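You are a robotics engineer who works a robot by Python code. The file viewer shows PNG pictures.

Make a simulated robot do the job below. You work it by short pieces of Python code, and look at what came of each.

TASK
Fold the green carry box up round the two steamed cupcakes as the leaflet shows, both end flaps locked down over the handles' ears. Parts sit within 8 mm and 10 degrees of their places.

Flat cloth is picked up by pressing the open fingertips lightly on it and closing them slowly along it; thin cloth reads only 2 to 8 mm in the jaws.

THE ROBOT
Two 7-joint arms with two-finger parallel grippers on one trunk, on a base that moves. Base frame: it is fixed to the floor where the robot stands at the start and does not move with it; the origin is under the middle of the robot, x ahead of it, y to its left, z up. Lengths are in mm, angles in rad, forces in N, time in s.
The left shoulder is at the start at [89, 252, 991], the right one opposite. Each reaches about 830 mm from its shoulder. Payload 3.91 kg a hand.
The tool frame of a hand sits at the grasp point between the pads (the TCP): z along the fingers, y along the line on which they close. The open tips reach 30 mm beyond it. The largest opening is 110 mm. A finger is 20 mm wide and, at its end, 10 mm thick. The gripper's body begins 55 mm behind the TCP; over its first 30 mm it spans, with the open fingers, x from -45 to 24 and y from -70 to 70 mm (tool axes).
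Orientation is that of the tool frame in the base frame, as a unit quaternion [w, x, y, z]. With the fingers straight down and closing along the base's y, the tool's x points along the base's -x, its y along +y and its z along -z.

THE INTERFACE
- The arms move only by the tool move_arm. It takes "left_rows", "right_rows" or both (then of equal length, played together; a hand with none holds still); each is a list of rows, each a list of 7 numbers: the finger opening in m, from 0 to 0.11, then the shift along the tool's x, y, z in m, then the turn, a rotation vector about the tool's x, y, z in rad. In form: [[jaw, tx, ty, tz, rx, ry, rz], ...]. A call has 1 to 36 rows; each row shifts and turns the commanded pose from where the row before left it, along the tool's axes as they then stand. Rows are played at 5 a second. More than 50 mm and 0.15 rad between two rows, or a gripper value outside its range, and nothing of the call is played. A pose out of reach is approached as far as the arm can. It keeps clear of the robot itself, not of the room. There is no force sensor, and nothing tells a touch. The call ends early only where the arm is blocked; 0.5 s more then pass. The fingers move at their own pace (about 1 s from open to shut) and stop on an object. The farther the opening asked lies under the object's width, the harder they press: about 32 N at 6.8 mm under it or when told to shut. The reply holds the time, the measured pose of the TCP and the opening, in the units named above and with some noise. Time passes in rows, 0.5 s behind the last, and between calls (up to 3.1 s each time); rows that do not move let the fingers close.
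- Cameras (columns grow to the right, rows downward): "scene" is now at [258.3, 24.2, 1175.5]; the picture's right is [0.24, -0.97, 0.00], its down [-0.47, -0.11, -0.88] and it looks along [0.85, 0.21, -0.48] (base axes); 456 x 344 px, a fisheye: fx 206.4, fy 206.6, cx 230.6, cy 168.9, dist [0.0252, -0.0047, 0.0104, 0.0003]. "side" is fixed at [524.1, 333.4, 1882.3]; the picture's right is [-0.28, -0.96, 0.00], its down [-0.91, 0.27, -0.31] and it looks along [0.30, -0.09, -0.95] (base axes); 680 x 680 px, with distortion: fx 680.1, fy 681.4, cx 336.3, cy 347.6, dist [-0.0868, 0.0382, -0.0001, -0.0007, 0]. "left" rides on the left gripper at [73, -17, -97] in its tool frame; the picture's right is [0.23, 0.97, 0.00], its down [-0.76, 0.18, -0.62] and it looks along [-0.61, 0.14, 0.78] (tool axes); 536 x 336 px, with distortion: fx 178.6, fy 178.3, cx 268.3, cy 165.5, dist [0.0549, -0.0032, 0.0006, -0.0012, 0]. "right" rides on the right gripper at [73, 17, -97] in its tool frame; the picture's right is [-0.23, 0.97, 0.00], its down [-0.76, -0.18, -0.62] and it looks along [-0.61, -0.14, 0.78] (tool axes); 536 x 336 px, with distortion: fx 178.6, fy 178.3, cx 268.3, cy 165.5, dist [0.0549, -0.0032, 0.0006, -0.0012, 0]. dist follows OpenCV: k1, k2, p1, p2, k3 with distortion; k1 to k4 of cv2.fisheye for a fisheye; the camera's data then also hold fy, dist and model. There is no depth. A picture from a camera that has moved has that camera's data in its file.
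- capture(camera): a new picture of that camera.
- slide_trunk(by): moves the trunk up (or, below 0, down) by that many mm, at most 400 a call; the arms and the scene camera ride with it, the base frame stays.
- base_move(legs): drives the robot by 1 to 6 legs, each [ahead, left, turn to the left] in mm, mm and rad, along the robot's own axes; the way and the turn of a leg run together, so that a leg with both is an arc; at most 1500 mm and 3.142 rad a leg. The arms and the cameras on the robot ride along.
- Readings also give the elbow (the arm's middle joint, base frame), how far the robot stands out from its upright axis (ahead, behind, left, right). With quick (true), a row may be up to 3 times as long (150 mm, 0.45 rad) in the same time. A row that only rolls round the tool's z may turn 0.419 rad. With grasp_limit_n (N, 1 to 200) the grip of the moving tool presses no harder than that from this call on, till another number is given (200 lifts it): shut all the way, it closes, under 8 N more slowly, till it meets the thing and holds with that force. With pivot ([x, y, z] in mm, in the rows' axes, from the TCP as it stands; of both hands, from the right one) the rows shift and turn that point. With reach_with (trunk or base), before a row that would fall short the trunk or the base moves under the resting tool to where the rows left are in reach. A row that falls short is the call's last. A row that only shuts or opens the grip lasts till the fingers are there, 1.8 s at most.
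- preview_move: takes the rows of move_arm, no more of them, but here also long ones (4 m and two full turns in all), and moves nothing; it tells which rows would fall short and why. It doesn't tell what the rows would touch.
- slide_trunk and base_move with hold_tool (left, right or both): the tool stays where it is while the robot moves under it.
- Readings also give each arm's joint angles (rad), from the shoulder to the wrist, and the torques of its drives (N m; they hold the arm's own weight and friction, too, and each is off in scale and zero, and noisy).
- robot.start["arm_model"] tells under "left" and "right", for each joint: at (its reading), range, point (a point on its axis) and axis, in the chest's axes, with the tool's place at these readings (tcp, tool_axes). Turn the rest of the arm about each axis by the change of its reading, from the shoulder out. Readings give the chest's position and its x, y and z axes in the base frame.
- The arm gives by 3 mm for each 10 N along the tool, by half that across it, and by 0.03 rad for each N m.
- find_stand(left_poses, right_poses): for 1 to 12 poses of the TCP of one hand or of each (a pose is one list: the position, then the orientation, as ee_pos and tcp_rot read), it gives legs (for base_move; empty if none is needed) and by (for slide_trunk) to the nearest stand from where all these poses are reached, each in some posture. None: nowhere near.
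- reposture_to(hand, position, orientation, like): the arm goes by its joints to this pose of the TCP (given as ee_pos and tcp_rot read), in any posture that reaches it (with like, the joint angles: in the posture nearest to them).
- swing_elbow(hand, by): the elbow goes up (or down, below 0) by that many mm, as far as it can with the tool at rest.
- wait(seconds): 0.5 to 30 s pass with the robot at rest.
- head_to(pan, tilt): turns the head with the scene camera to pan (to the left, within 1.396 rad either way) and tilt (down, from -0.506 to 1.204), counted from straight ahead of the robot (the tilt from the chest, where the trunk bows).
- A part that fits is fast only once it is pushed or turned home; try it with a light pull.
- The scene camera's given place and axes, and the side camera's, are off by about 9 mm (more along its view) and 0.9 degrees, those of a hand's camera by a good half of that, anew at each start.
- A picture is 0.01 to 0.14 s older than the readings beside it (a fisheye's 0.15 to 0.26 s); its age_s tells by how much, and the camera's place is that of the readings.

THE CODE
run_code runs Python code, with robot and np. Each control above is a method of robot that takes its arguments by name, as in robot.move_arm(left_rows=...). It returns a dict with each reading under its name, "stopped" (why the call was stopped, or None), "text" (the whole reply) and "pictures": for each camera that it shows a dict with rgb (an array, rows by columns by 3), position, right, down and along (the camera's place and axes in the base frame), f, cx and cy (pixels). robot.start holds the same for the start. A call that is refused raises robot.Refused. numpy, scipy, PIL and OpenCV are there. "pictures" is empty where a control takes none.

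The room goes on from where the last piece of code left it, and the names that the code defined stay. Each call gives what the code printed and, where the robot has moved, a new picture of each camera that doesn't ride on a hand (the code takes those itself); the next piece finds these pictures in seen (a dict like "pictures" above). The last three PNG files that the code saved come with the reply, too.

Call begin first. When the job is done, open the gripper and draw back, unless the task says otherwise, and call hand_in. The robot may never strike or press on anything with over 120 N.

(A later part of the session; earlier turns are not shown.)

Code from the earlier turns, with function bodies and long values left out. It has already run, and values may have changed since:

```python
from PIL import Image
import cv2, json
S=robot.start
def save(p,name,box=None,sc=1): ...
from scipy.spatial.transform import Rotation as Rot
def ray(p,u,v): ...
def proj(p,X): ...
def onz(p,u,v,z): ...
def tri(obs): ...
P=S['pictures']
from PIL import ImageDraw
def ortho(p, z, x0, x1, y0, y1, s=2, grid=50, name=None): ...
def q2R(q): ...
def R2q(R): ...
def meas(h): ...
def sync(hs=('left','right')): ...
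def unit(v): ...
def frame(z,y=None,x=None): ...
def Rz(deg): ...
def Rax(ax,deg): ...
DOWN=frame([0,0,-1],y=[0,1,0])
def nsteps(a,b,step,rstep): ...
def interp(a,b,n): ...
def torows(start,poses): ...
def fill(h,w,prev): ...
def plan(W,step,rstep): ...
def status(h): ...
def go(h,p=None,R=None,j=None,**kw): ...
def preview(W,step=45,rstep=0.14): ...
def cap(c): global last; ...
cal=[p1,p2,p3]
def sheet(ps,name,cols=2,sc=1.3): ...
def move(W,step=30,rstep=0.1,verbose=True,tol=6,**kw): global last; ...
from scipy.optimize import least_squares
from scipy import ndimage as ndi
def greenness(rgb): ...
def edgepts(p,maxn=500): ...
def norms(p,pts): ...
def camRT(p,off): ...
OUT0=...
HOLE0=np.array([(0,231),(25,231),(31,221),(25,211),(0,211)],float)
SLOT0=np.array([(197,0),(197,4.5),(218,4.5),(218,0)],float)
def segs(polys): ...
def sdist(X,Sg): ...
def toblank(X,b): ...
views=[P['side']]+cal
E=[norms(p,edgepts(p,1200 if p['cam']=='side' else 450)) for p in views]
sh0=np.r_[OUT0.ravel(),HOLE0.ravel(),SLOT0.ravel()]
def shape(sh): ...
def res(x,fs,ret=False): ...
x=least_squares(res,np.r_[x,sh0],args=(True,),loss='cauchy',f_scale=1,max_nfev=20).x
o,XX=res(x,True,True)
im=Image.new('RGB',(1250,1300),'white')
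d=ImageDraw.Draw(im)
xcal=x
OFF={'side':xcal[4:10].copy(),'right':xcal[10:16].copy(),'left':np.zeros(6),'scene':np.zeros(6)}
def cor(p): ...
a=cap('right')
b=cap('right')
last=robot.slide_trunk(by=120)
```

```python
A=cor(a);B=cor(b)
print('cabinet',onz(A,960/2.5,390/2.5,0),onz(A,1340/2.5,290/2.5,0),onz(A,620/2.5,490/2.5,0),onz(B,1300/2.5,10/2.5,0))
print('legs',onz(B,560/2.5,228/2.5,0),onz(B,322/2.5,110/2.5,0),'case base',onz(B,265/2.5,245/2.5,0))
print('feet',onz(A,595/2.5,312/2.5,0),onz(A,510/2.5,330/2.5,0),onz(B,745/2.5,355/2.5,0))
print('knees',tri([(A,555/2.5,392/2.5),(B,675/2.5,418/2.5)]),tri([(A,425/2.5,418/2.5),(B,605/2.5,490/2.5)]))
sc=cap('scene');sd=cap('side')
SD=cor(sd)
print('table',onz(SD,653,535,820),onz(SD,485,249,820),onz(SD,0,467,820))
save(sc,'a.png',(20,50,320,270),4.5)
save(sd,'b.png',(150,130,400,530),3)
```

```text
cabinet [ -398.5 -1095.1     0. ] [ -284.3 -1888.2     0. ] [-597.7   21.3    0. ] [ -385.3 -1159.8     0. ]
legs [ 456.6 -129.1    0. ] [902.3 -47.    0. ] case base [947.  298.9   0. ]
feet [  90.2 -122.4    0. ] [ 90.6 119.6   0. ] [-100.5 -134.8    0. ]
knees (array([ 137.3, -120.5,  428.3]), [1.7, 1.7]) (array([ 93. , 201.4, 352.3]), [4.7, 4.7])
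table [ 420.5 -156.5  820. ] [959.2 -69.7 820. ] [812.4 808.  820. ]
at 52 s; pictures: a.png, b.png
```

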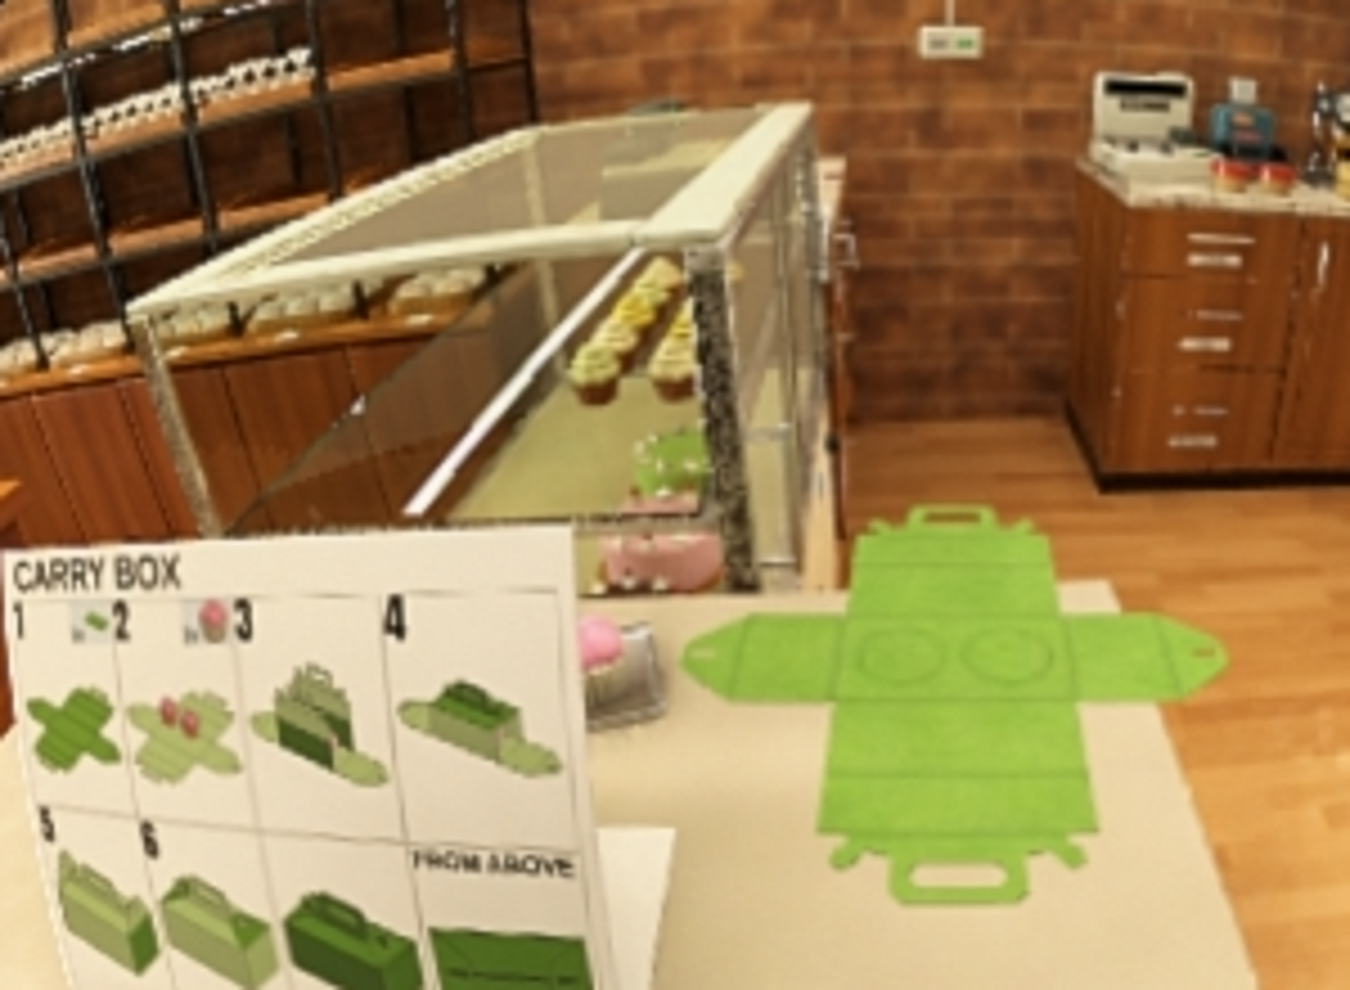

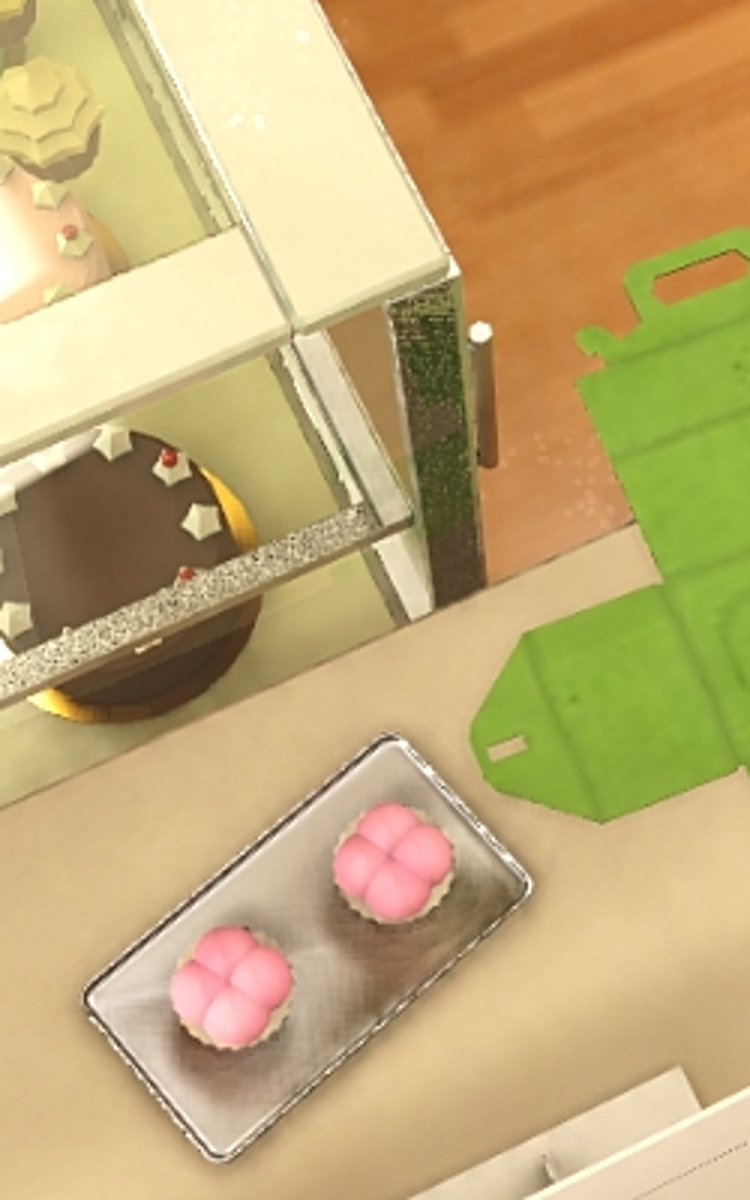

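```python
print('case corner',tri([(SD,150+455/3,130+262/3),(sc,20+722/4.5,50+232/4.5)]))
print('leaflet tr',tri([(SD,407,490),(sc,20+572/4.5,50+528/4.5)]))
print('leaflet tl',tri([(SD,69,654),(sc,20+4/4.5,50+550/4.5)]))
print('cakes',onz(SD,150+393/3,130+862/3,870),onz(SD,150+233/3,130+987/3,870))
last=robot.base_move(legs=[[60,-640,0]]);print(last['stopped'],last['robot x, y, heading'])
last=robot.base_move(legs=[[720,0,0]]);print(last['text']);sync()
```

```text
case corner (array([ 935.4,  262.1, 1133.2]), [1.0, 1.0])
leaflet tr (array([ 579.4,  231.2, 1070.8]), [1.2, 1.2])
leaflet tl (array([ 507.2,  655.9, 1074. ]), [3.0, 3.0])
cakes [755.5 353.7 870. ] [715.8 447.9 870. ]
None [63.3, -652.8, 0.011]
t: 62.1
left_ee_pos: [1140.5, -290.5, 1278.4]
left_tcp_rot: [-0.001, -0.009, 1.0, 0.0]
left_opening: 110.1
left_joint angles: [0.367, 2.258, 0.824, 1.703, -0.738, 1.96, -2.489]
left_joint torques: [7.4, 7.92, 4.76, -4.72, -0.14, -0.07, -0.15]
left_elbow: [906.4, -144.1, 1330.6]
right_ee_pos: [1220.2, -883.4, 1220.0]
right_tcp_rot: [-0.002, -0.01, 1.0, 0.0]
right_opening: 110.0
right_joint angles: [2.733, 0.81, -1.501, 1.719, -0.997, 2.016, -2.086]
right_joint torques: [12.37, -3.79, 8.41, -5.46, 0.07, -0.15, -0.1]
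right_elbow: [1069.4, -1108.9, 1263.5]
trunk travel left (down, up): [-373.0, 141.0]
robot x, y, heading: [797.1, -641.4, 0.015]
stands out: [472.0, 301.0, 576.0, 542.0]
chest position: [846.7, -640.5, 1117.7]
chest axes: [[0.874, 0.0156, -0.4858], [-0.0178, 0.9998, 0.0], [0.4857, 0.0087, 0.8741]]
head pan, tilt: [0.099, 0.55]
at 62 s; pictures: scene, side
```

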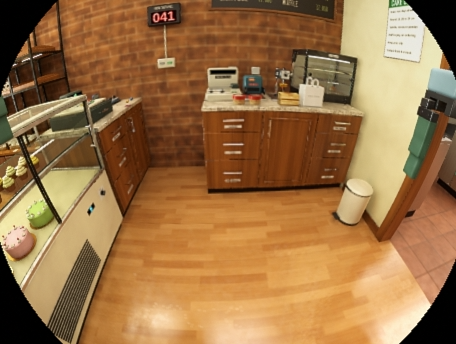

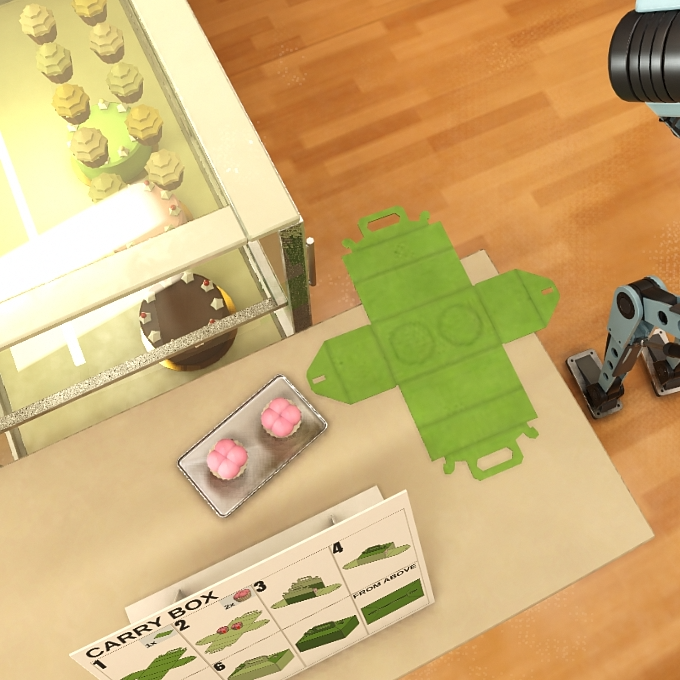

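```python
def basepose(): return np.array(last['robot x, y, heading'],float)
def walk(x,y,hd,**kw):
    global last
    b=basepose();d=np.array([x-b[0],y-b[1]]);c,s=np.cos(b[2]),np.sin(b[2])
    dh=np.radians(hd)-b[2]
    if abs(dh)>0.03:
        last=robot.base_move(legs=[[0,0,float(dh)]],**kw);print(last['stopped'],last['robot x, y, heading'])
        b=basepose();d=np.array([x-b[0],y-b[1]]);c,s=np.cos(b[2]),np.sin(b[2])
    if np.linalg.norm(d)>8:
        last=robot.base_move(legs=[[float(c*d[0]+s*d[1]),float(-s*d[0]+c*d[1]),0]],**kw);print(last['stopped'],last['robot x, y, heading'])
    sync()
walk(800,-480,97)
last=robot.head_to(pan=0,tilt=0.85);print(last['text'])
```

```text
None [794.4, -638.6, 1.697]
None [800.9, -482.8, 1.696]
t: 69.7
left_ee_pos: [414.2, -175.8, 1277.9]
left_tcp_rot: [0.0, 0.751, -0.66, 0.0]
left_opening: 110.1
left_joint angles: [0.367, 2.258, 0.824, 1.703, -0.738, 1.96, -2.489]
left_joint torques: [7.38, 8.25, 5.03, -5.09, -0.02, 0.0, -0.21]
left_elbow: [295.4, -424.6, 1334.1]
right_ee_pos: [992.4, -31.1, 1218.9]
right_tcp_rot: [0.001, 0.753, -0.658, 0.002]
right_opening: 110.0
right_joint angles: [2.733, 0.81, -1.501, 1.719, -0.997, 2.016, -2.086]
right_joint torques: [12.56, -4.1, 8.87, -5.31, 0.08, -0.09, -0.17]
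right_elbow: [1236.2, -156.4, 1261.9]
trunk travel left (down, up): [-373.0, 141.0]
robot x, y, heading: [800.9, -482.6, 1.696]
stands out: [473.0, 300.0, 576.0, 542.0]
chest position: [793.8, -430.3, 1118.8]
chest axes: [[-0.1129, 0.8663, -0.4866], [-0.9916, -0.1293, 0.0], [-0.0629, 0.4826, 0.8736]]
head pan, tilt: [0.0, 0.85]
at 70 s; pictures: scene, side
```

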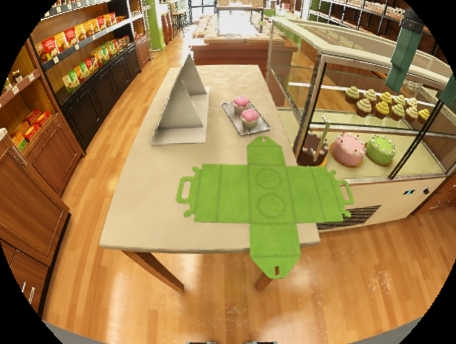

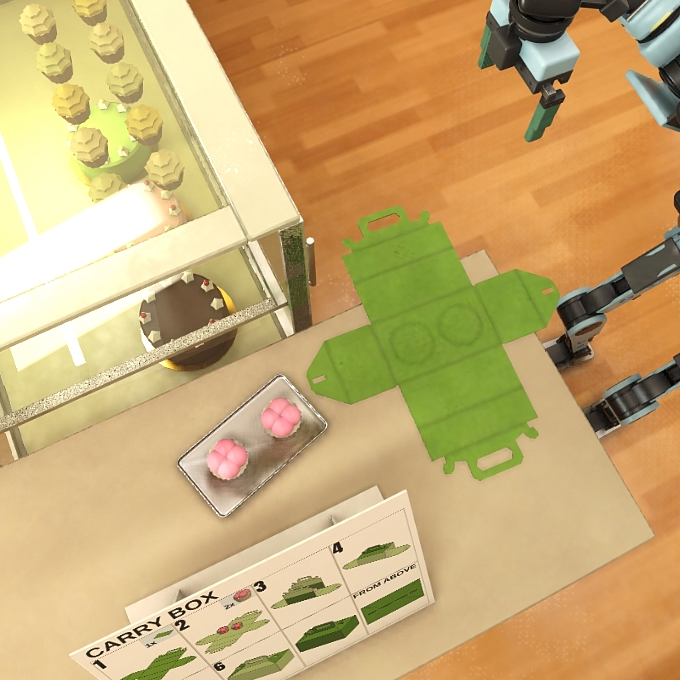

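```python
D=Rz(97)@DOWN
cal2=[];calS=[cap('scene')]
def look(h,pos,R,lst,**kw):
    global last
    ok=go(h,pos,R,step=40,rstep=0.14,**kw); last=robot.wait(seconds=0.6); lst.append(cap(h)); return ok
look('right',[880,-40,1050],D,cal2)
look('right',[850,-90,900],D,cal2)
look('right',[830,100,960],D,cal2)
look('right',[830,60,960],Rz(-90)@D,cal2)
look('right',[850,-80,900],Rz(-70)@D,cal2)
look('right',[850,-80,930],Rz(-160)@D,cal2)
look('right',[900,-80,1000],Rz(-60)@D,cal2)
look('right',[1020,60,950],D,cal2)
go('right',[1100,-60,1100],D)
sheet(cal2,'a.png')
```

```text
right: pos [ 880.7  -37.8 1051.8] err [0.7 2.2 1.8] roterr [0.2 0.2 0.1] jaw 110.0 q [2.47, 0.64, -1.62, 1.98, -1.21, 1.61, -1.79] elbow [1180.1, -98.7, 1215.9]
right: pos [849.2 -89.  899.2] err [-0.8  1.  -0.8] roterr [0.1 0.1 0.1] jaw 110.0 q [2.26, 0.55, -1.81, 2.18, -1.53, 1.37, -1.52] elbow [1149.7, -67.3, 1147.1]
right: pos [830.  100.4 961.5] err [0.  0.4 1.5] roterr [-0.1  0.2  0. ] jaw 110.0 q [2.26, 0.38, -1.73, 1.41, -1.38, 1.51, -2.13] elbow [1095.0, -56.1, 1164.8]
right: pos [829.8  59.9 960.4] err [-0.2 -0.1  0.4] roterr [0.1 0.  0.3] jaw 110.0 q [2.38, 0.42, -1.84, 1.59, -1.3, 1.42, -0.44] elbow [1107.0, -63.2, 1184.5]
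right: pos [849.1 -79.1 900.6] err [-0.9  0.9  0.6] roterr [-0.2 -0.1 -0.1] jaw 110.0 q [2.32, 0.53, -1.91, 2.15, -1.51, 1.28, -0.33] elbow [1143.4, -70.4, 1176.7]
right: pos [850.7 -79.8 930.8] err [0.7 0.2 0.8] roterr [0.1 0.2 0.3] jaw 110.0 q [2.42, 0.53, -1.92, 2.15, -1.4, 1.26, 1.21] elbow [1148.1, -78.2, 1207.0]
right: pos [899.4 -78.9 998.8] err [-0.6  1.1 -1.2] roterr [ 0.3 -0.   0.2] jaw 110.0 q [2.45, 0.73, -1.72, 2.2, -1.28, 1.5, -0.64] elbow [1203.7, -104.4, 1206.9]
right: pos [1020.9   58.7  950.9] err [ 0.9 -1.3  0.9] roterr [-0.1  0.2  0.1] jaw 110.0 q [2.29, 0.94, -1.75, 1.82, -1.44, 1.53, -2.27] elbow [1265.1, -136.4, 1150.6]
right: pos [1102.1  -61.1 1101.5] err [ 2.1 -1.1  1.5] roterr [-0.2 -0.1  0.2] jaw 110.0 q [2.61, 1.26, -1.56, 2.1, -1.16, 1.92, -2.22] elbow [1333.5, -229.0, 1173.9]
at 93 s; pictures: scene, side, a.png
```

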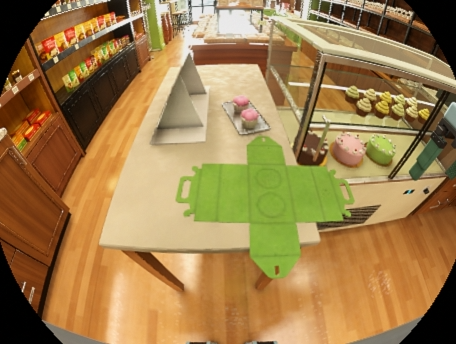

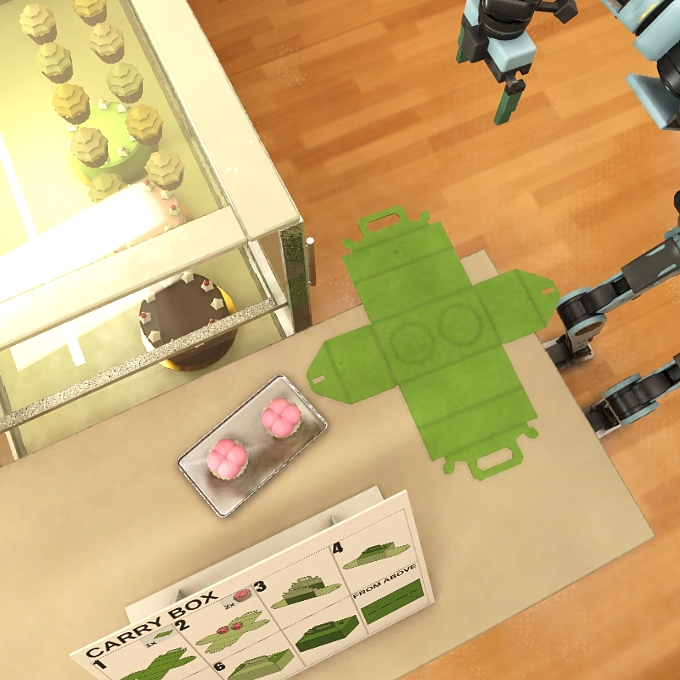

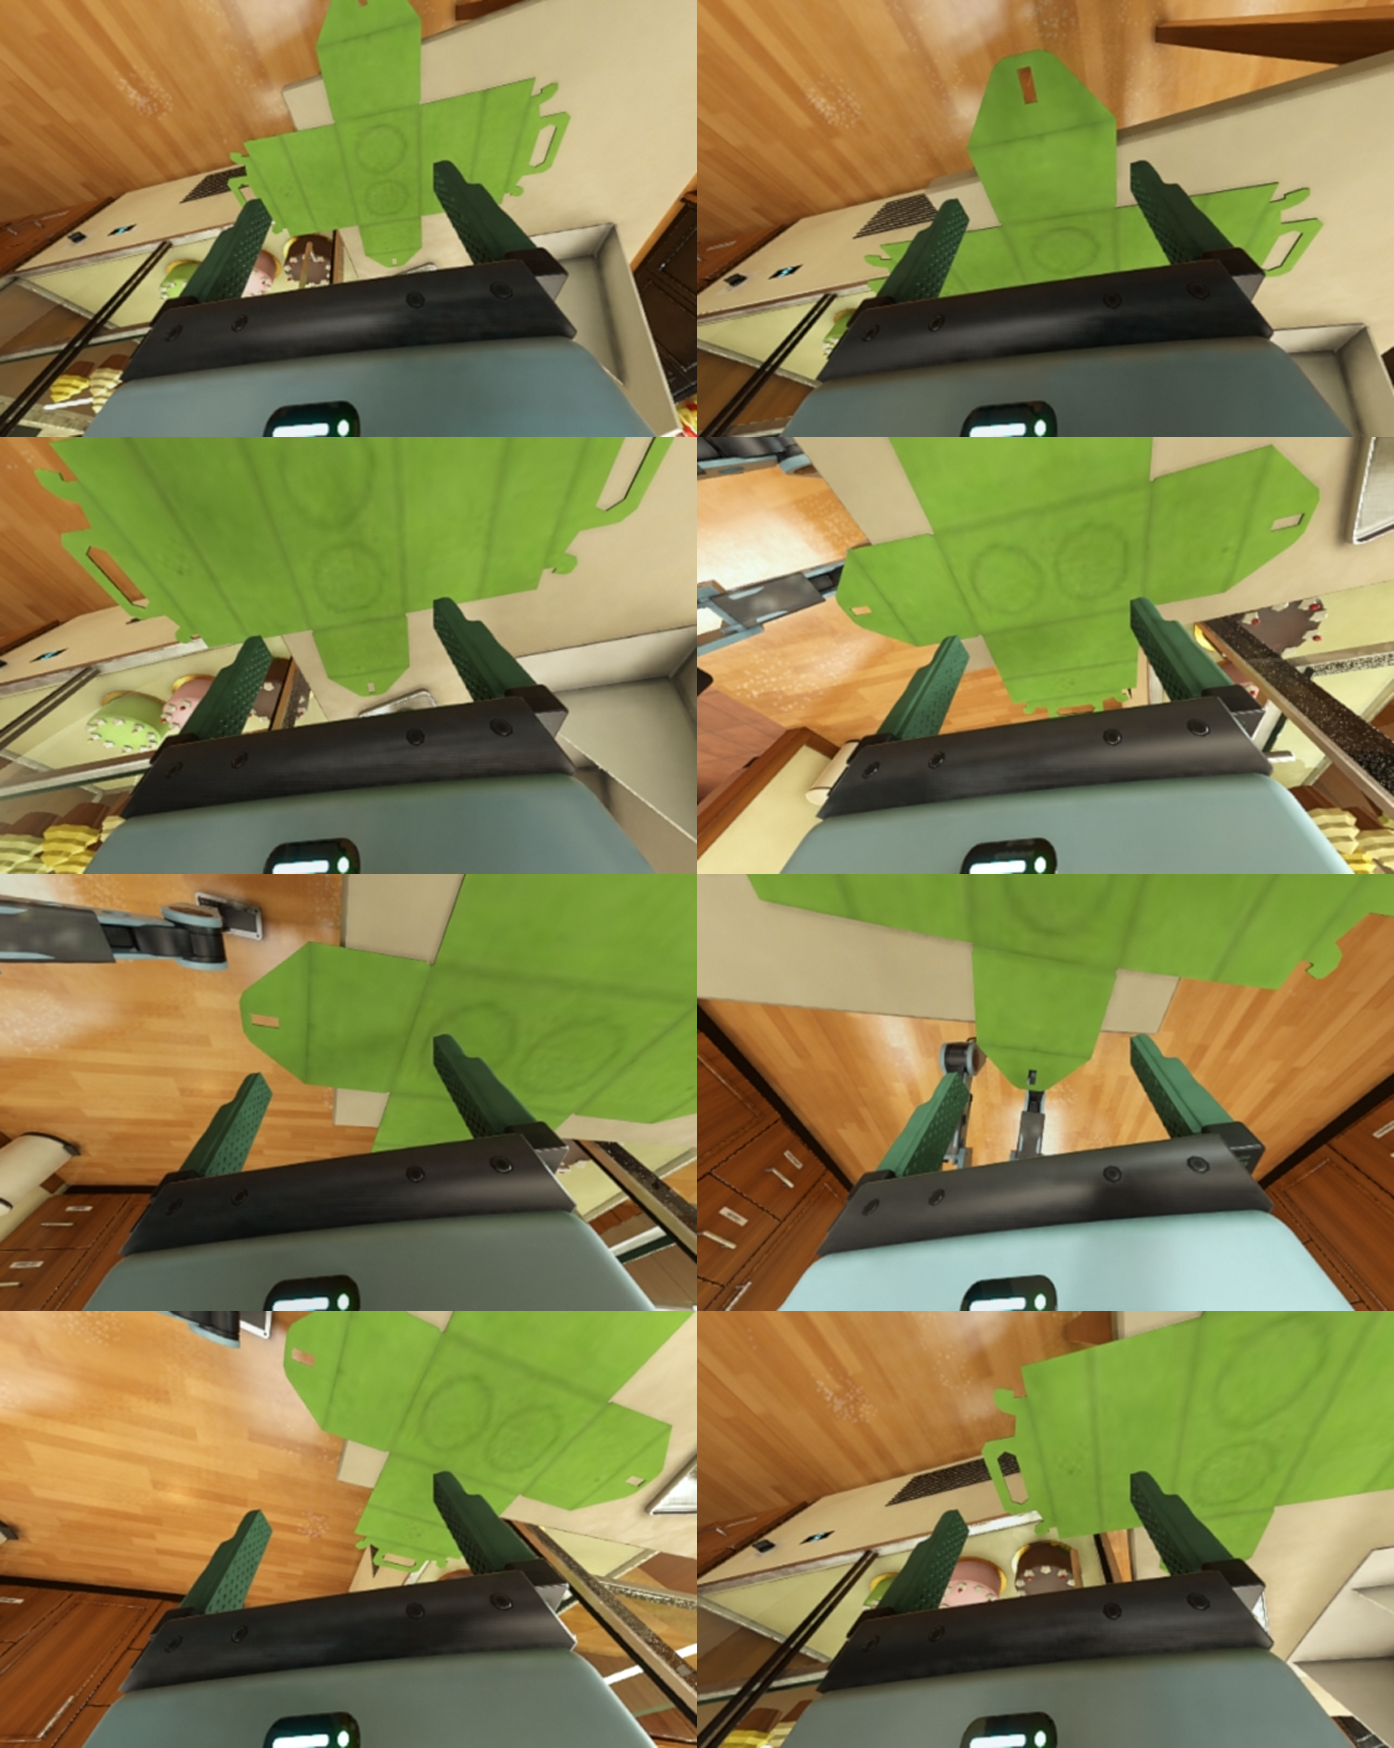

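```python
cal3=[]
look('left',[620,-60,1100],D,cal3)
look('left',[650,40,930],D,cal3)
look('left',[800,40,980],D,cal3)
look('left',[800,0,950],Rz(80)@D,cal3)
look('left',[650,20,920],Rz(80)@D,cal3)
look('left',[650,0,930],Rz(150)@D,cal3)
look('left',[700,0,1000],Rz(60)@D,cal3)
look('left',[800,-80,920],Rz(-20)@Rax([-1,0,0],-15)@D,cal3)
go('left',[560,-120,1100],D)
for pan,tilt in [(-0.3,0.95),(0.25,0.7),(0,0.9)]:
    last=robot.head_to(pan=pan,tilt=tilt);last=robot.wait(seconds=0.6);calS.append(cap('scene'))
sheet(cal3,'a.png')
```

```text
left: pos [ 619.3  -60.7 1099.1] err [-0.7 -0.7 -0.9] roterr [-0.2  0.2 -0.1] jaw 110.1 q [-0.55, 2.56, 1.48, 1.85, -1.1, 1.64, -1.88] elbow [353.9, -213.0, 1254.6]
EXTRA ['left hand out of reach, approached as far as the arm can: row 1 (row 1: joint 2 at its end (1 is at the shoulder); short by 30.0 mm and 0.0 rad)']
STOPPED/SHORT None
left: pos [ 620.4  -56.8 1089.6] err [-29.6 -96.8 159.6] roterr [0.2 0.2 0. ] jaw 110.1 q [-0.66, 2.56, 1.6, 1.85, -1.17, 1.71, -1.84] elbow [349.1, -198.0, 1227.1]
EXTRA ['left hand out of reach, approached as far as the arm can: row 1 (row 1: joint 2 at its end (1 is at the shoulder); short by 39.0 mm and 0.0 rad)']
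STOPPED/SHORT None
left: pos [ 619.7  -55.2 1089.8] err [-180.3  -95.2  109.8] roterr [0.2 0.2 0. ] jaw 110.1 q [-0.66, 2.56, 1.6, 1.85, -1.17, 1.7, -1.85] elbow [348.6, -198.0, 1222.5]
EXTRA ['left hand out of reach, approached as far as the arm can: row 1 (row 1: joint 2 at its end (1 is at the shoulder); short by 23.0 mm and 0.122 rad)']
STOPPED/SHORT None
left: pos [ 621.   -55.9 1089.4] err [-179.   -55.9  139.4] roterr [ 0.5 -0.1 79.1] jaw 110.1 q [-0.66, 2.56, 1.59, 1.86, -1.18, 1.7, -1.83] elbow [351.9, -197.7, 1225.4]
EXTRA ['left hand out of reach, approached as far as the arm can: row 1 (row 1: joint 2 at its end (1 is at the shoulder); short by 9.0 mm and 0.07 rad)']
STOPPED/SHORT None
left: pos [ 619.8  -51.2 1080.6] err [-30.2 -71.2 160.6] roterr [ 0.5 -0.1 75.1] jaw 110.1 q [-0.66, 2.56, 1.57, 1.86, -1.19, 1.68, -1.77] elbow [351.3, -200.4, 1223.5]
EXTRA ['left hand out of reach, approached as far as the arm can: row 1 (row 1: joint 2 at its end (1 is at the shoulder); short by 4.0 mm and 0.052 rad)']
STOPPED/SHORT None
left: pos [ 620.   -49.8 1076.1] err [-30.  -49.8 146.1] roterr [  0.7   0.8 140.1] jaw 110.1 q [-0.64, 2.56, 1.51, 1.86, -1.18, 1.63, -1.7] elbow [347.6, -201.3, 1233.0]
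EXTRA ['left hand out of reach, approached as far as the arm can: row 1 (row 1: joint 2 at its end (1 is at the shoulder); short by 16.0 mm and 0.105 rad)']
STOPPED/SHORT None
left: pos [ 618.7  -48.5 1073. ] err [-81.3 -48.5  73. ] roterr [ 0.9  0.1 48.9] jaw 110.1 q [-0.64, 2.56, 1.51, 1.86, -1.18, 1.62, -1.68] elbow [347.6, -201.3, 1233.0]
EXTRA ['left hand out of reach, approached as far as the arm can: row 1 (row 1: joint 2 at its end (1 is at the shoulder); short by 37.0 mm and 0.087 rad)']
STOPPED/SHORT None
left: pos [ 620.5  -48.  1072.3] err [-179.5   32.   152.3] roterr [ -5.1  13.5 -31. ] jaw 110.1 q [-0.64, 2.56, 1.51, 1.86, -1.18, 1.62, -1.67] elbow [352.0, -199.0, 1233.3]
left: pos [ 563.3 -122.4 1099.9] err [ 3.3 -2.4 -0.1] roterr [-0.1 -0.4  0. ] jaw 110.1 q [-0.54, 2.32, 1.57, 2.1, -1.07, 1.71, -1.83] elbow [293.9, -263.4, 1232.7]
at 111 s; pictures: scene, side, a.png
```

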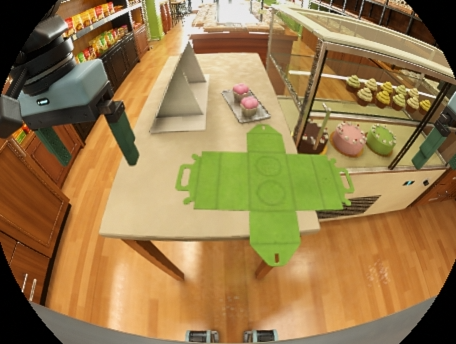

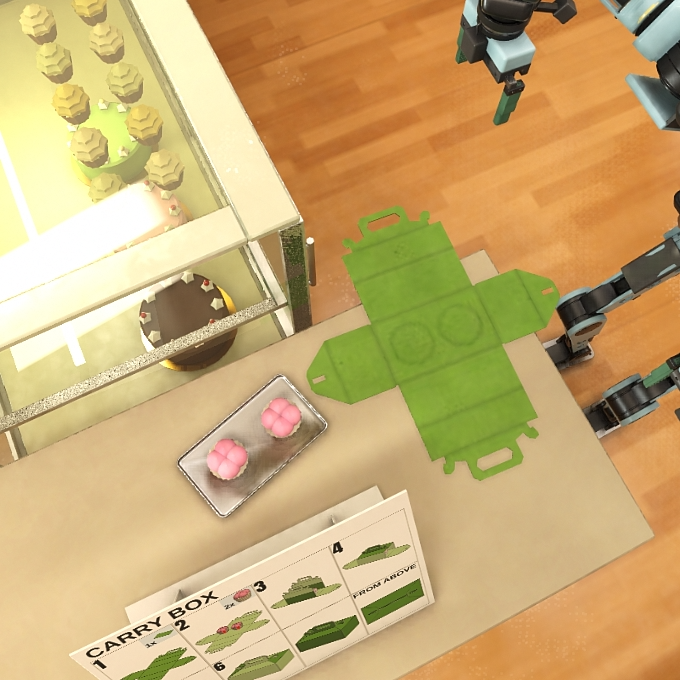

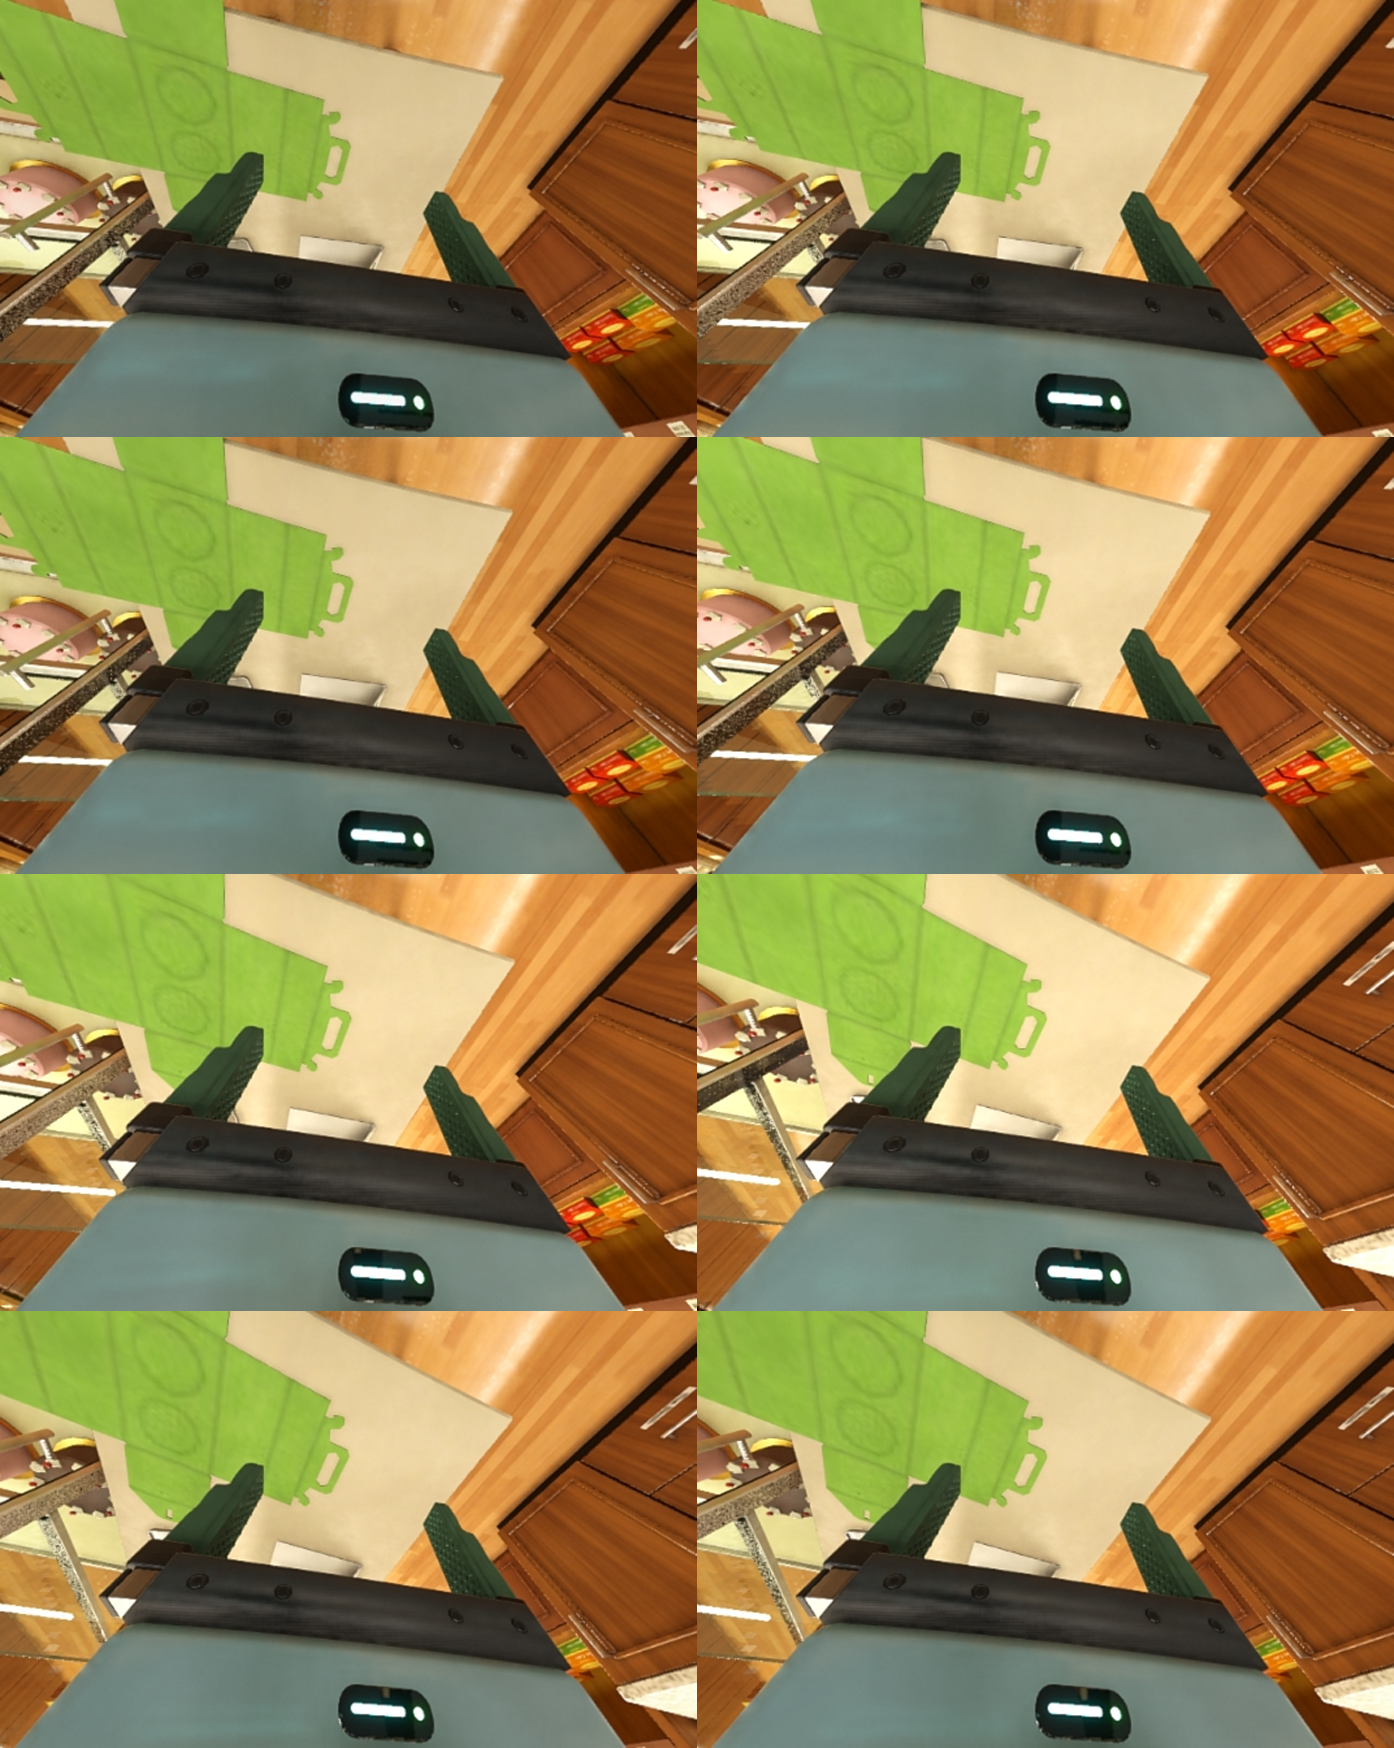

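```python
AM=S['arm_model']
def chest(r=None):
    r=r or last
    return np.array(r['chest position'],float),np.array(r['chest axes'],float).T
def fk(h,q,ch=None):
    m=AM[h];R=np.eye(3);t=np.zeros(3);pts=[];axs=[]
    for i in range(7):
        p=np.array(m['point'][i]);a=np.array(m['axis'][i]);a=a/np.linalg.norm(a)
        pts.append(R@p+t);axs.append(R@a)
        Ri=Rot.from_rotvec(a*(q[i]-m['at'][i])).as_matrix()
        t=t+R@(p-Ri@p);R=R@Ri
    c,C=ch or chest()
    return C@(R@np.array(m['tcp'])+t)+c,C@R@np.array(m['tool_axes']).T,np.array(pts)@C.T+c,np.array(axs)@C.T
for h in('left','right'):
    f=fk(h,last[h+'_joint angles']);print(f[0],meas(h)[0],np.degrees(Rot.from_matrix(f[1].T@meas(h)[1]).magnitude()),f[2][3])
def ik(h,p,R,q0,ch=None,margin=0.05,it=60):
    rg=np.array(AM[h]['range']);lo,hi=rg[:,0]+margin,rg[:,1]-margin;q=np.clip(np.array(q0,float),lo,hi)
    for k in range(it):
        t,Q,pts,ax=fk(h,q,ch)
        e=np.r_[(p-t)/300,Rot.from_matrix(R@Q.T).as_rotvec()]
        if np.abs(e).max()<1e-3: break
        J=np.vstack([np.cross(ax,t-pts).T/300,ax.T])
        for _ in range(3):
            dq=J.T@np.linalg.solve(J@J.T+0.002*np.eye(6),e)
            blk=((q<=lo+1e-9)&(dq<0))|((q>=hi-1e-9)&(dq>0))
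            if not blk.any(): break
            J[:,blk]=0
        dq*=min(1,0.4/np.abs(dq).max());q=np.clip(q+dq,lo,hi)
    return q,float(np.linalg.norm(e[:3])*300),float(np.linalg.norm(e[3:]))
def iks(h,p,R,n=40,ch=None,seed=0):
    rs=np.random.RandomState(seed);rg=np.array(AM[h]['range']);o=[]
    for i in range(n):
        q,e,er=ik(h,np.array(p,float),R,rs.uniform(rg[:,0],rg[:,1]),ch)
        if e<1 and er<0.01: o.append((float(np.minimum(q-rg[:,0],rg[:,1]-q).min()),q,fk(h,q,ch)[2][3]))
    return sorted(o,key=lambda t:-t[0])
for m,q,el in iks('left',[520,-120,1120],D,60): print(round(m,2),np.round(q,2).tolist(),el)
```

```text
[ 560.9 -121.9 1100.7] [ 563.4 -122.1 1099.7] 0.03711702680324884 [ 291.3 -260.6 1232.5]
[1100.8  -60.8 1101.6] [1101.2  -60.6 1100.1] 0.15683671364185078 [1331.3 -229.8 1174.8]
code17:29: RuntimeWarning: divide by zero encountered in scalar divide
  dq*=min(1,0.4/np.abs(dq).max());q=np.clip(q+dq,lo,hi)
0.3 [-0.19, 2.27, 1.18, 2.05, 2.18, -1.61, 1.07] [ 284.6 -317.6 1281.2]
0.25 [-0.05, 2.32, 1.01, 2.05, 2.24, -1.52, 1.01] [ 296.6 -332.9 1307.1]
0.23 [0.0, 2.34, 0.94, 2.05, 2.27, -1.49, 0.98] [ 302.3 -338.6 1316.9]
0.22 [2.65, 0.91, -1.58, 2.05, -1.05, 1.79, -1.95] [ 272.8 -286.6 1230. ]
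0.15 [0.13, 2.42, 0.77, 2.05, -0.79, 1.39, -2.25] [ 322.  -354.2 1344.1]
0.14 [2.51, 0.91, -1.42, 2.05, -1.09, 1.87, -1.91] [ 272.2 -272.6 1207.4]
0.11 [2.46, 0.9, -1.36, 2.05, 2.04, -1.89, 1.25] [ 272.5 -268.  1200. ]
0.08 [0.2, 2.49, 0.66, 2.05, 2.41, -1.32, 0.82] [ 340.1 -365.  1363.3]
0.08 [2.89, 0.89, -1.88, 2.05, 2.16, -1.65, 1.1] [ 280.8 -310.9 1270. ]
0.07 [2.9, 0.89, -1.89, 2.05, -0.98, 1.64, -2.04] [ 281.3 -311.7 1271.5]
0.06 [2.38, 0.89, -1.26, 2.05, -1.12, 1.94, -1.87] [ 274.  -259.5 1186.4]
0.06 [0.22, 2.51, 0.63, 2.05, 2.44, -1.3, 0.8] [ 346.  -368.  1368.8]
0.06 [-0.77, 2.26, 1.89, 2.05, 2.02, -1.95, 1.28] [ 274.3 -258.2 1184.3]
0.06 [2.37, 0.89, -1.25, 2.05, -1.13, 1.95, -1.86] [ 274.4 -257.8 1183.8]
0.05 [2.36, 0.88, -1.24, 2.05, -1.13, 1.96, -1.86] [ 274.7 -256.8 1182.2]
0.05 [-0.78, 2.26, 1.91, 2.05, 2.01, -1.96, 1.28] [ 274.6 -256.9 1182.3]
0.05 [0.23, 2.52, 0.62, 2.05, -0.7, 1.3, -2.35] [ 348.2 -369.1 1370.8]
0.05 [0.23, 2.52, 0.62, 2.05, 2.44, -1.3, 0.79] [ 348.2 -369.1 1370.8]
0.05 [0.23, 2.52, 0.62, 2.05, 2.44, -1.3, 0.79] [ 348.2 -369.1 1370.8]
0.05 [0.23, 2.52, 0.62, 2.05, 2.44, -1.3, 0.79] [ 348.2 -369.1 1370.8]
at 111 s; pictures: none, as the robot has not moved
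```

```python
class Short(Exception): pass
_move=move
def move(W,soft=False,**kw):
    ok=_move(W,**kw)
    if not ok and not soft: raise Short()
    return ok
go('left',[450,-170,1130],D)
last=robot.reposture_to(hand='left',position=[450,-150,1130],orientation=R2q(D),like=[2.65,1.0,-1.58,2.05,-1.05,1.79,-1.95]);sync();print(last['stopped'],status('left'))
cal3=cal3[:1]
look('left',[650,40,930],D,cal3)
look('left',[800,40,980],D,cal3)
look('left',[800,0,950],Rz(-80)@D,cal3)
look('left',[650,20,920],Rz(-80)@D,cal3)
look('left',[650,0,930],Rz(-160)@D,cal3)
look('left',[700,0,1000],Rz(-60)@D,cal3)
look('left',[800,-80,920],Rz(-20)@Rax([-1,0,0],-15)@D,cal3)
look('left',[620,20,900],Rz(30)@D,cal3)
go('left',[560,-120,1100],D)
sheet(cal3[1:],'a.png')
```

```text
left: pos [ 449.7 -172.5 1130.2] err [-0.3 -2.5  0.2] roterr [ 0.1 -0.2 -0.1] jaw 110.1 q [-0.34, 1.97, 1.48, 2.15, -1.01, 1.88, -2.09] elbow [233.0, -365.4, 1206.8]
None left: pos [ 449.4 -150.4 1129.3] err [0. 0. 0.] roterr [0. 0. 0.] jaw 110.1 q [2.55, 1.13, -1.44, 2.09, -1.08, 1.94, -2.07] elbow [239.4, -336.2, 1195.1]
left: pos [650.7  38.2 929.7] err [ 0.7 -1.8 -0.3] roterr [ 0.   0.  -0.1] jaw 110.1 q [2.2, 0.39, -1.7, 1.56, -1.46, 1.49, -1.99] elbow [404.6, -143.2, 1142.0]
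left: pos [800.4  38.9 981.5] err [ 0.4 -1.1  1.5] roterr [-0.1  0.1 -0.2] jaw 110.1 q [2.25, -0.02, -1.61, 1.26, -1.4, 1.58, -1.87] elbow [534.1, -115.4, 1163.9]
EXTRA ['left hand out of reach, approached as far as the arm can: row 10 (row 10: joint 7 at its end (1 is at the shoulder); short by 5.0 mm and 0.122 rad)']
STOPPED/SHORT None
left: pos [799.6   2.9 952.6] err [-0.4  2.9  2.6] roterr [ 0.  -0.2 -7.2] jaw 110.1 q [2.09, 0.04, -1.48, 1.46, -1.57, 1.65, -3.0] elbow [514.8, -111.4, 1117.2]
Traceback (most recent call last):
  File "code18", line 13, in <module>
    look('left',[800,0,950],Rz(-80)@D,cal3)
    ~~~~^^^^^^^^^^^^^^^^^^^^^^^^^^^^^^^^^^^
  File "code15", line 6, in look
    ok=go(h,pos,R,step=40,rstep=0.14,**kw); last=robot.wait(seconds=0.6); lst.append(cap(h)); return ok
  File "code5", line 61, in go
    def go(h,p=None,R=None,j=None,**kw): return move({h:[(p,R,j)]},**kw)
                                                ~~~~^^^^^^^^^^^^^^^^^^^^
  File "code18", line 6, in move
    if not ok and not soft: raise Short()
                            ^^^^^^^^^^^^^
Short
at 126 s; pictures: scene, side
```

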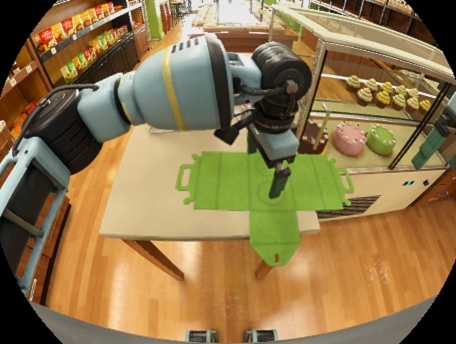

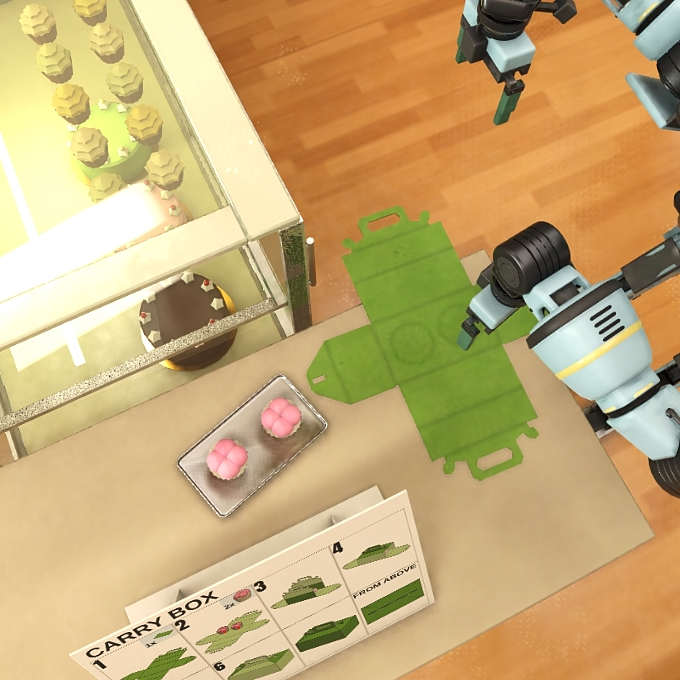

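```python
last=robot.wait(seconds=0.6);cal3.append(cap('left'))
look('left',[800,0,960],Rz(80)@D,cal3)
look('left',[650,20,920],Rz(80)@D,cal3)
look('left',[650,0,930],Rz(160)@D,cal3)
look('left',[700,0,1000],Rz(60)@D,cal3)
look('left',[800,-80,920],Rz(-20)@Rax([-1,0,0],-15)@D,cal3)
look('left',[620,20,900],Rz(-30)@D,cal3)
go('left',[560,-120,1100],D)
sheet(cal3[1:],'a.png')
```

```text
left: pos [801.3   2.6 959.8] err [ 1.3  2.6 -0.2] roterr [-0.2 -0.3  0.1] jaw 110.1 q [2.11, 0.04, -1.48, 1.45, -1.55, 1.68, -0.34] elbow [515.8, -111.6, 1123.7]
left: pos [649.7  20.9 921.6] err [-0.3  0.9  1.6] roterr [-0.2 -0.2  0.6] jaw 110.1 q [2.03, 0.43, -1.5, 1.65, -1.61, 1.63, -0.54] elbow [390.4, -144.7, 1094.9]
left: pos [650.7   2.  933.5] err [0.7 2.  3.5] roterr [ 0.4 -0.1  0.2] jaw 110.1 q [2.04, 0.45, -1.48, 1.73, -1.59, 1.66, 0.92] elbow [382.4, -151.7, 1094.7]
left: pos [ 700.5    2.5 1002.3] err [0.5 2.5 2.3] roterr [ 0.  -0.4  0.4] jaw 110.1 q [2.14, 0.3, -1.4, 1.64, -1.51, 1.76, -0.76] elbow [428.8, -130.9, 1134.4]
left: pos [801.  -77.1 922.8] err [1.  2.9 2.8] roterr [-0.3  0.1  0.2] jaw 110.1 q [2.05, 0.16, -1.57, 1.97, -1.85, 1.52, -1.68] elbow [476.2, -118.8, 1106.5]
left: pos [620.1  22.4 901.8] err [0.1 2.4 1.8] roterr [0.1 0.1 0. ] jaw 110.1 q [2.03, 0.5, -1.57, 1.66, -1.61, 1.56, -2.51] elbow [367.9, -158.7, 1096.6]
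left: pos [ 561.5 -118.1 1101.6] err [1.5 1.9 1.6] roterr [-0.1 -0.3  0.4] jaw 110.1 q [2.45, 0.82, -1.41, 2.09, -1.13, 1.81, -1.8] elbow [291.3, -248.8, 1206.9]
at 148 s; pictures: scene, side
```

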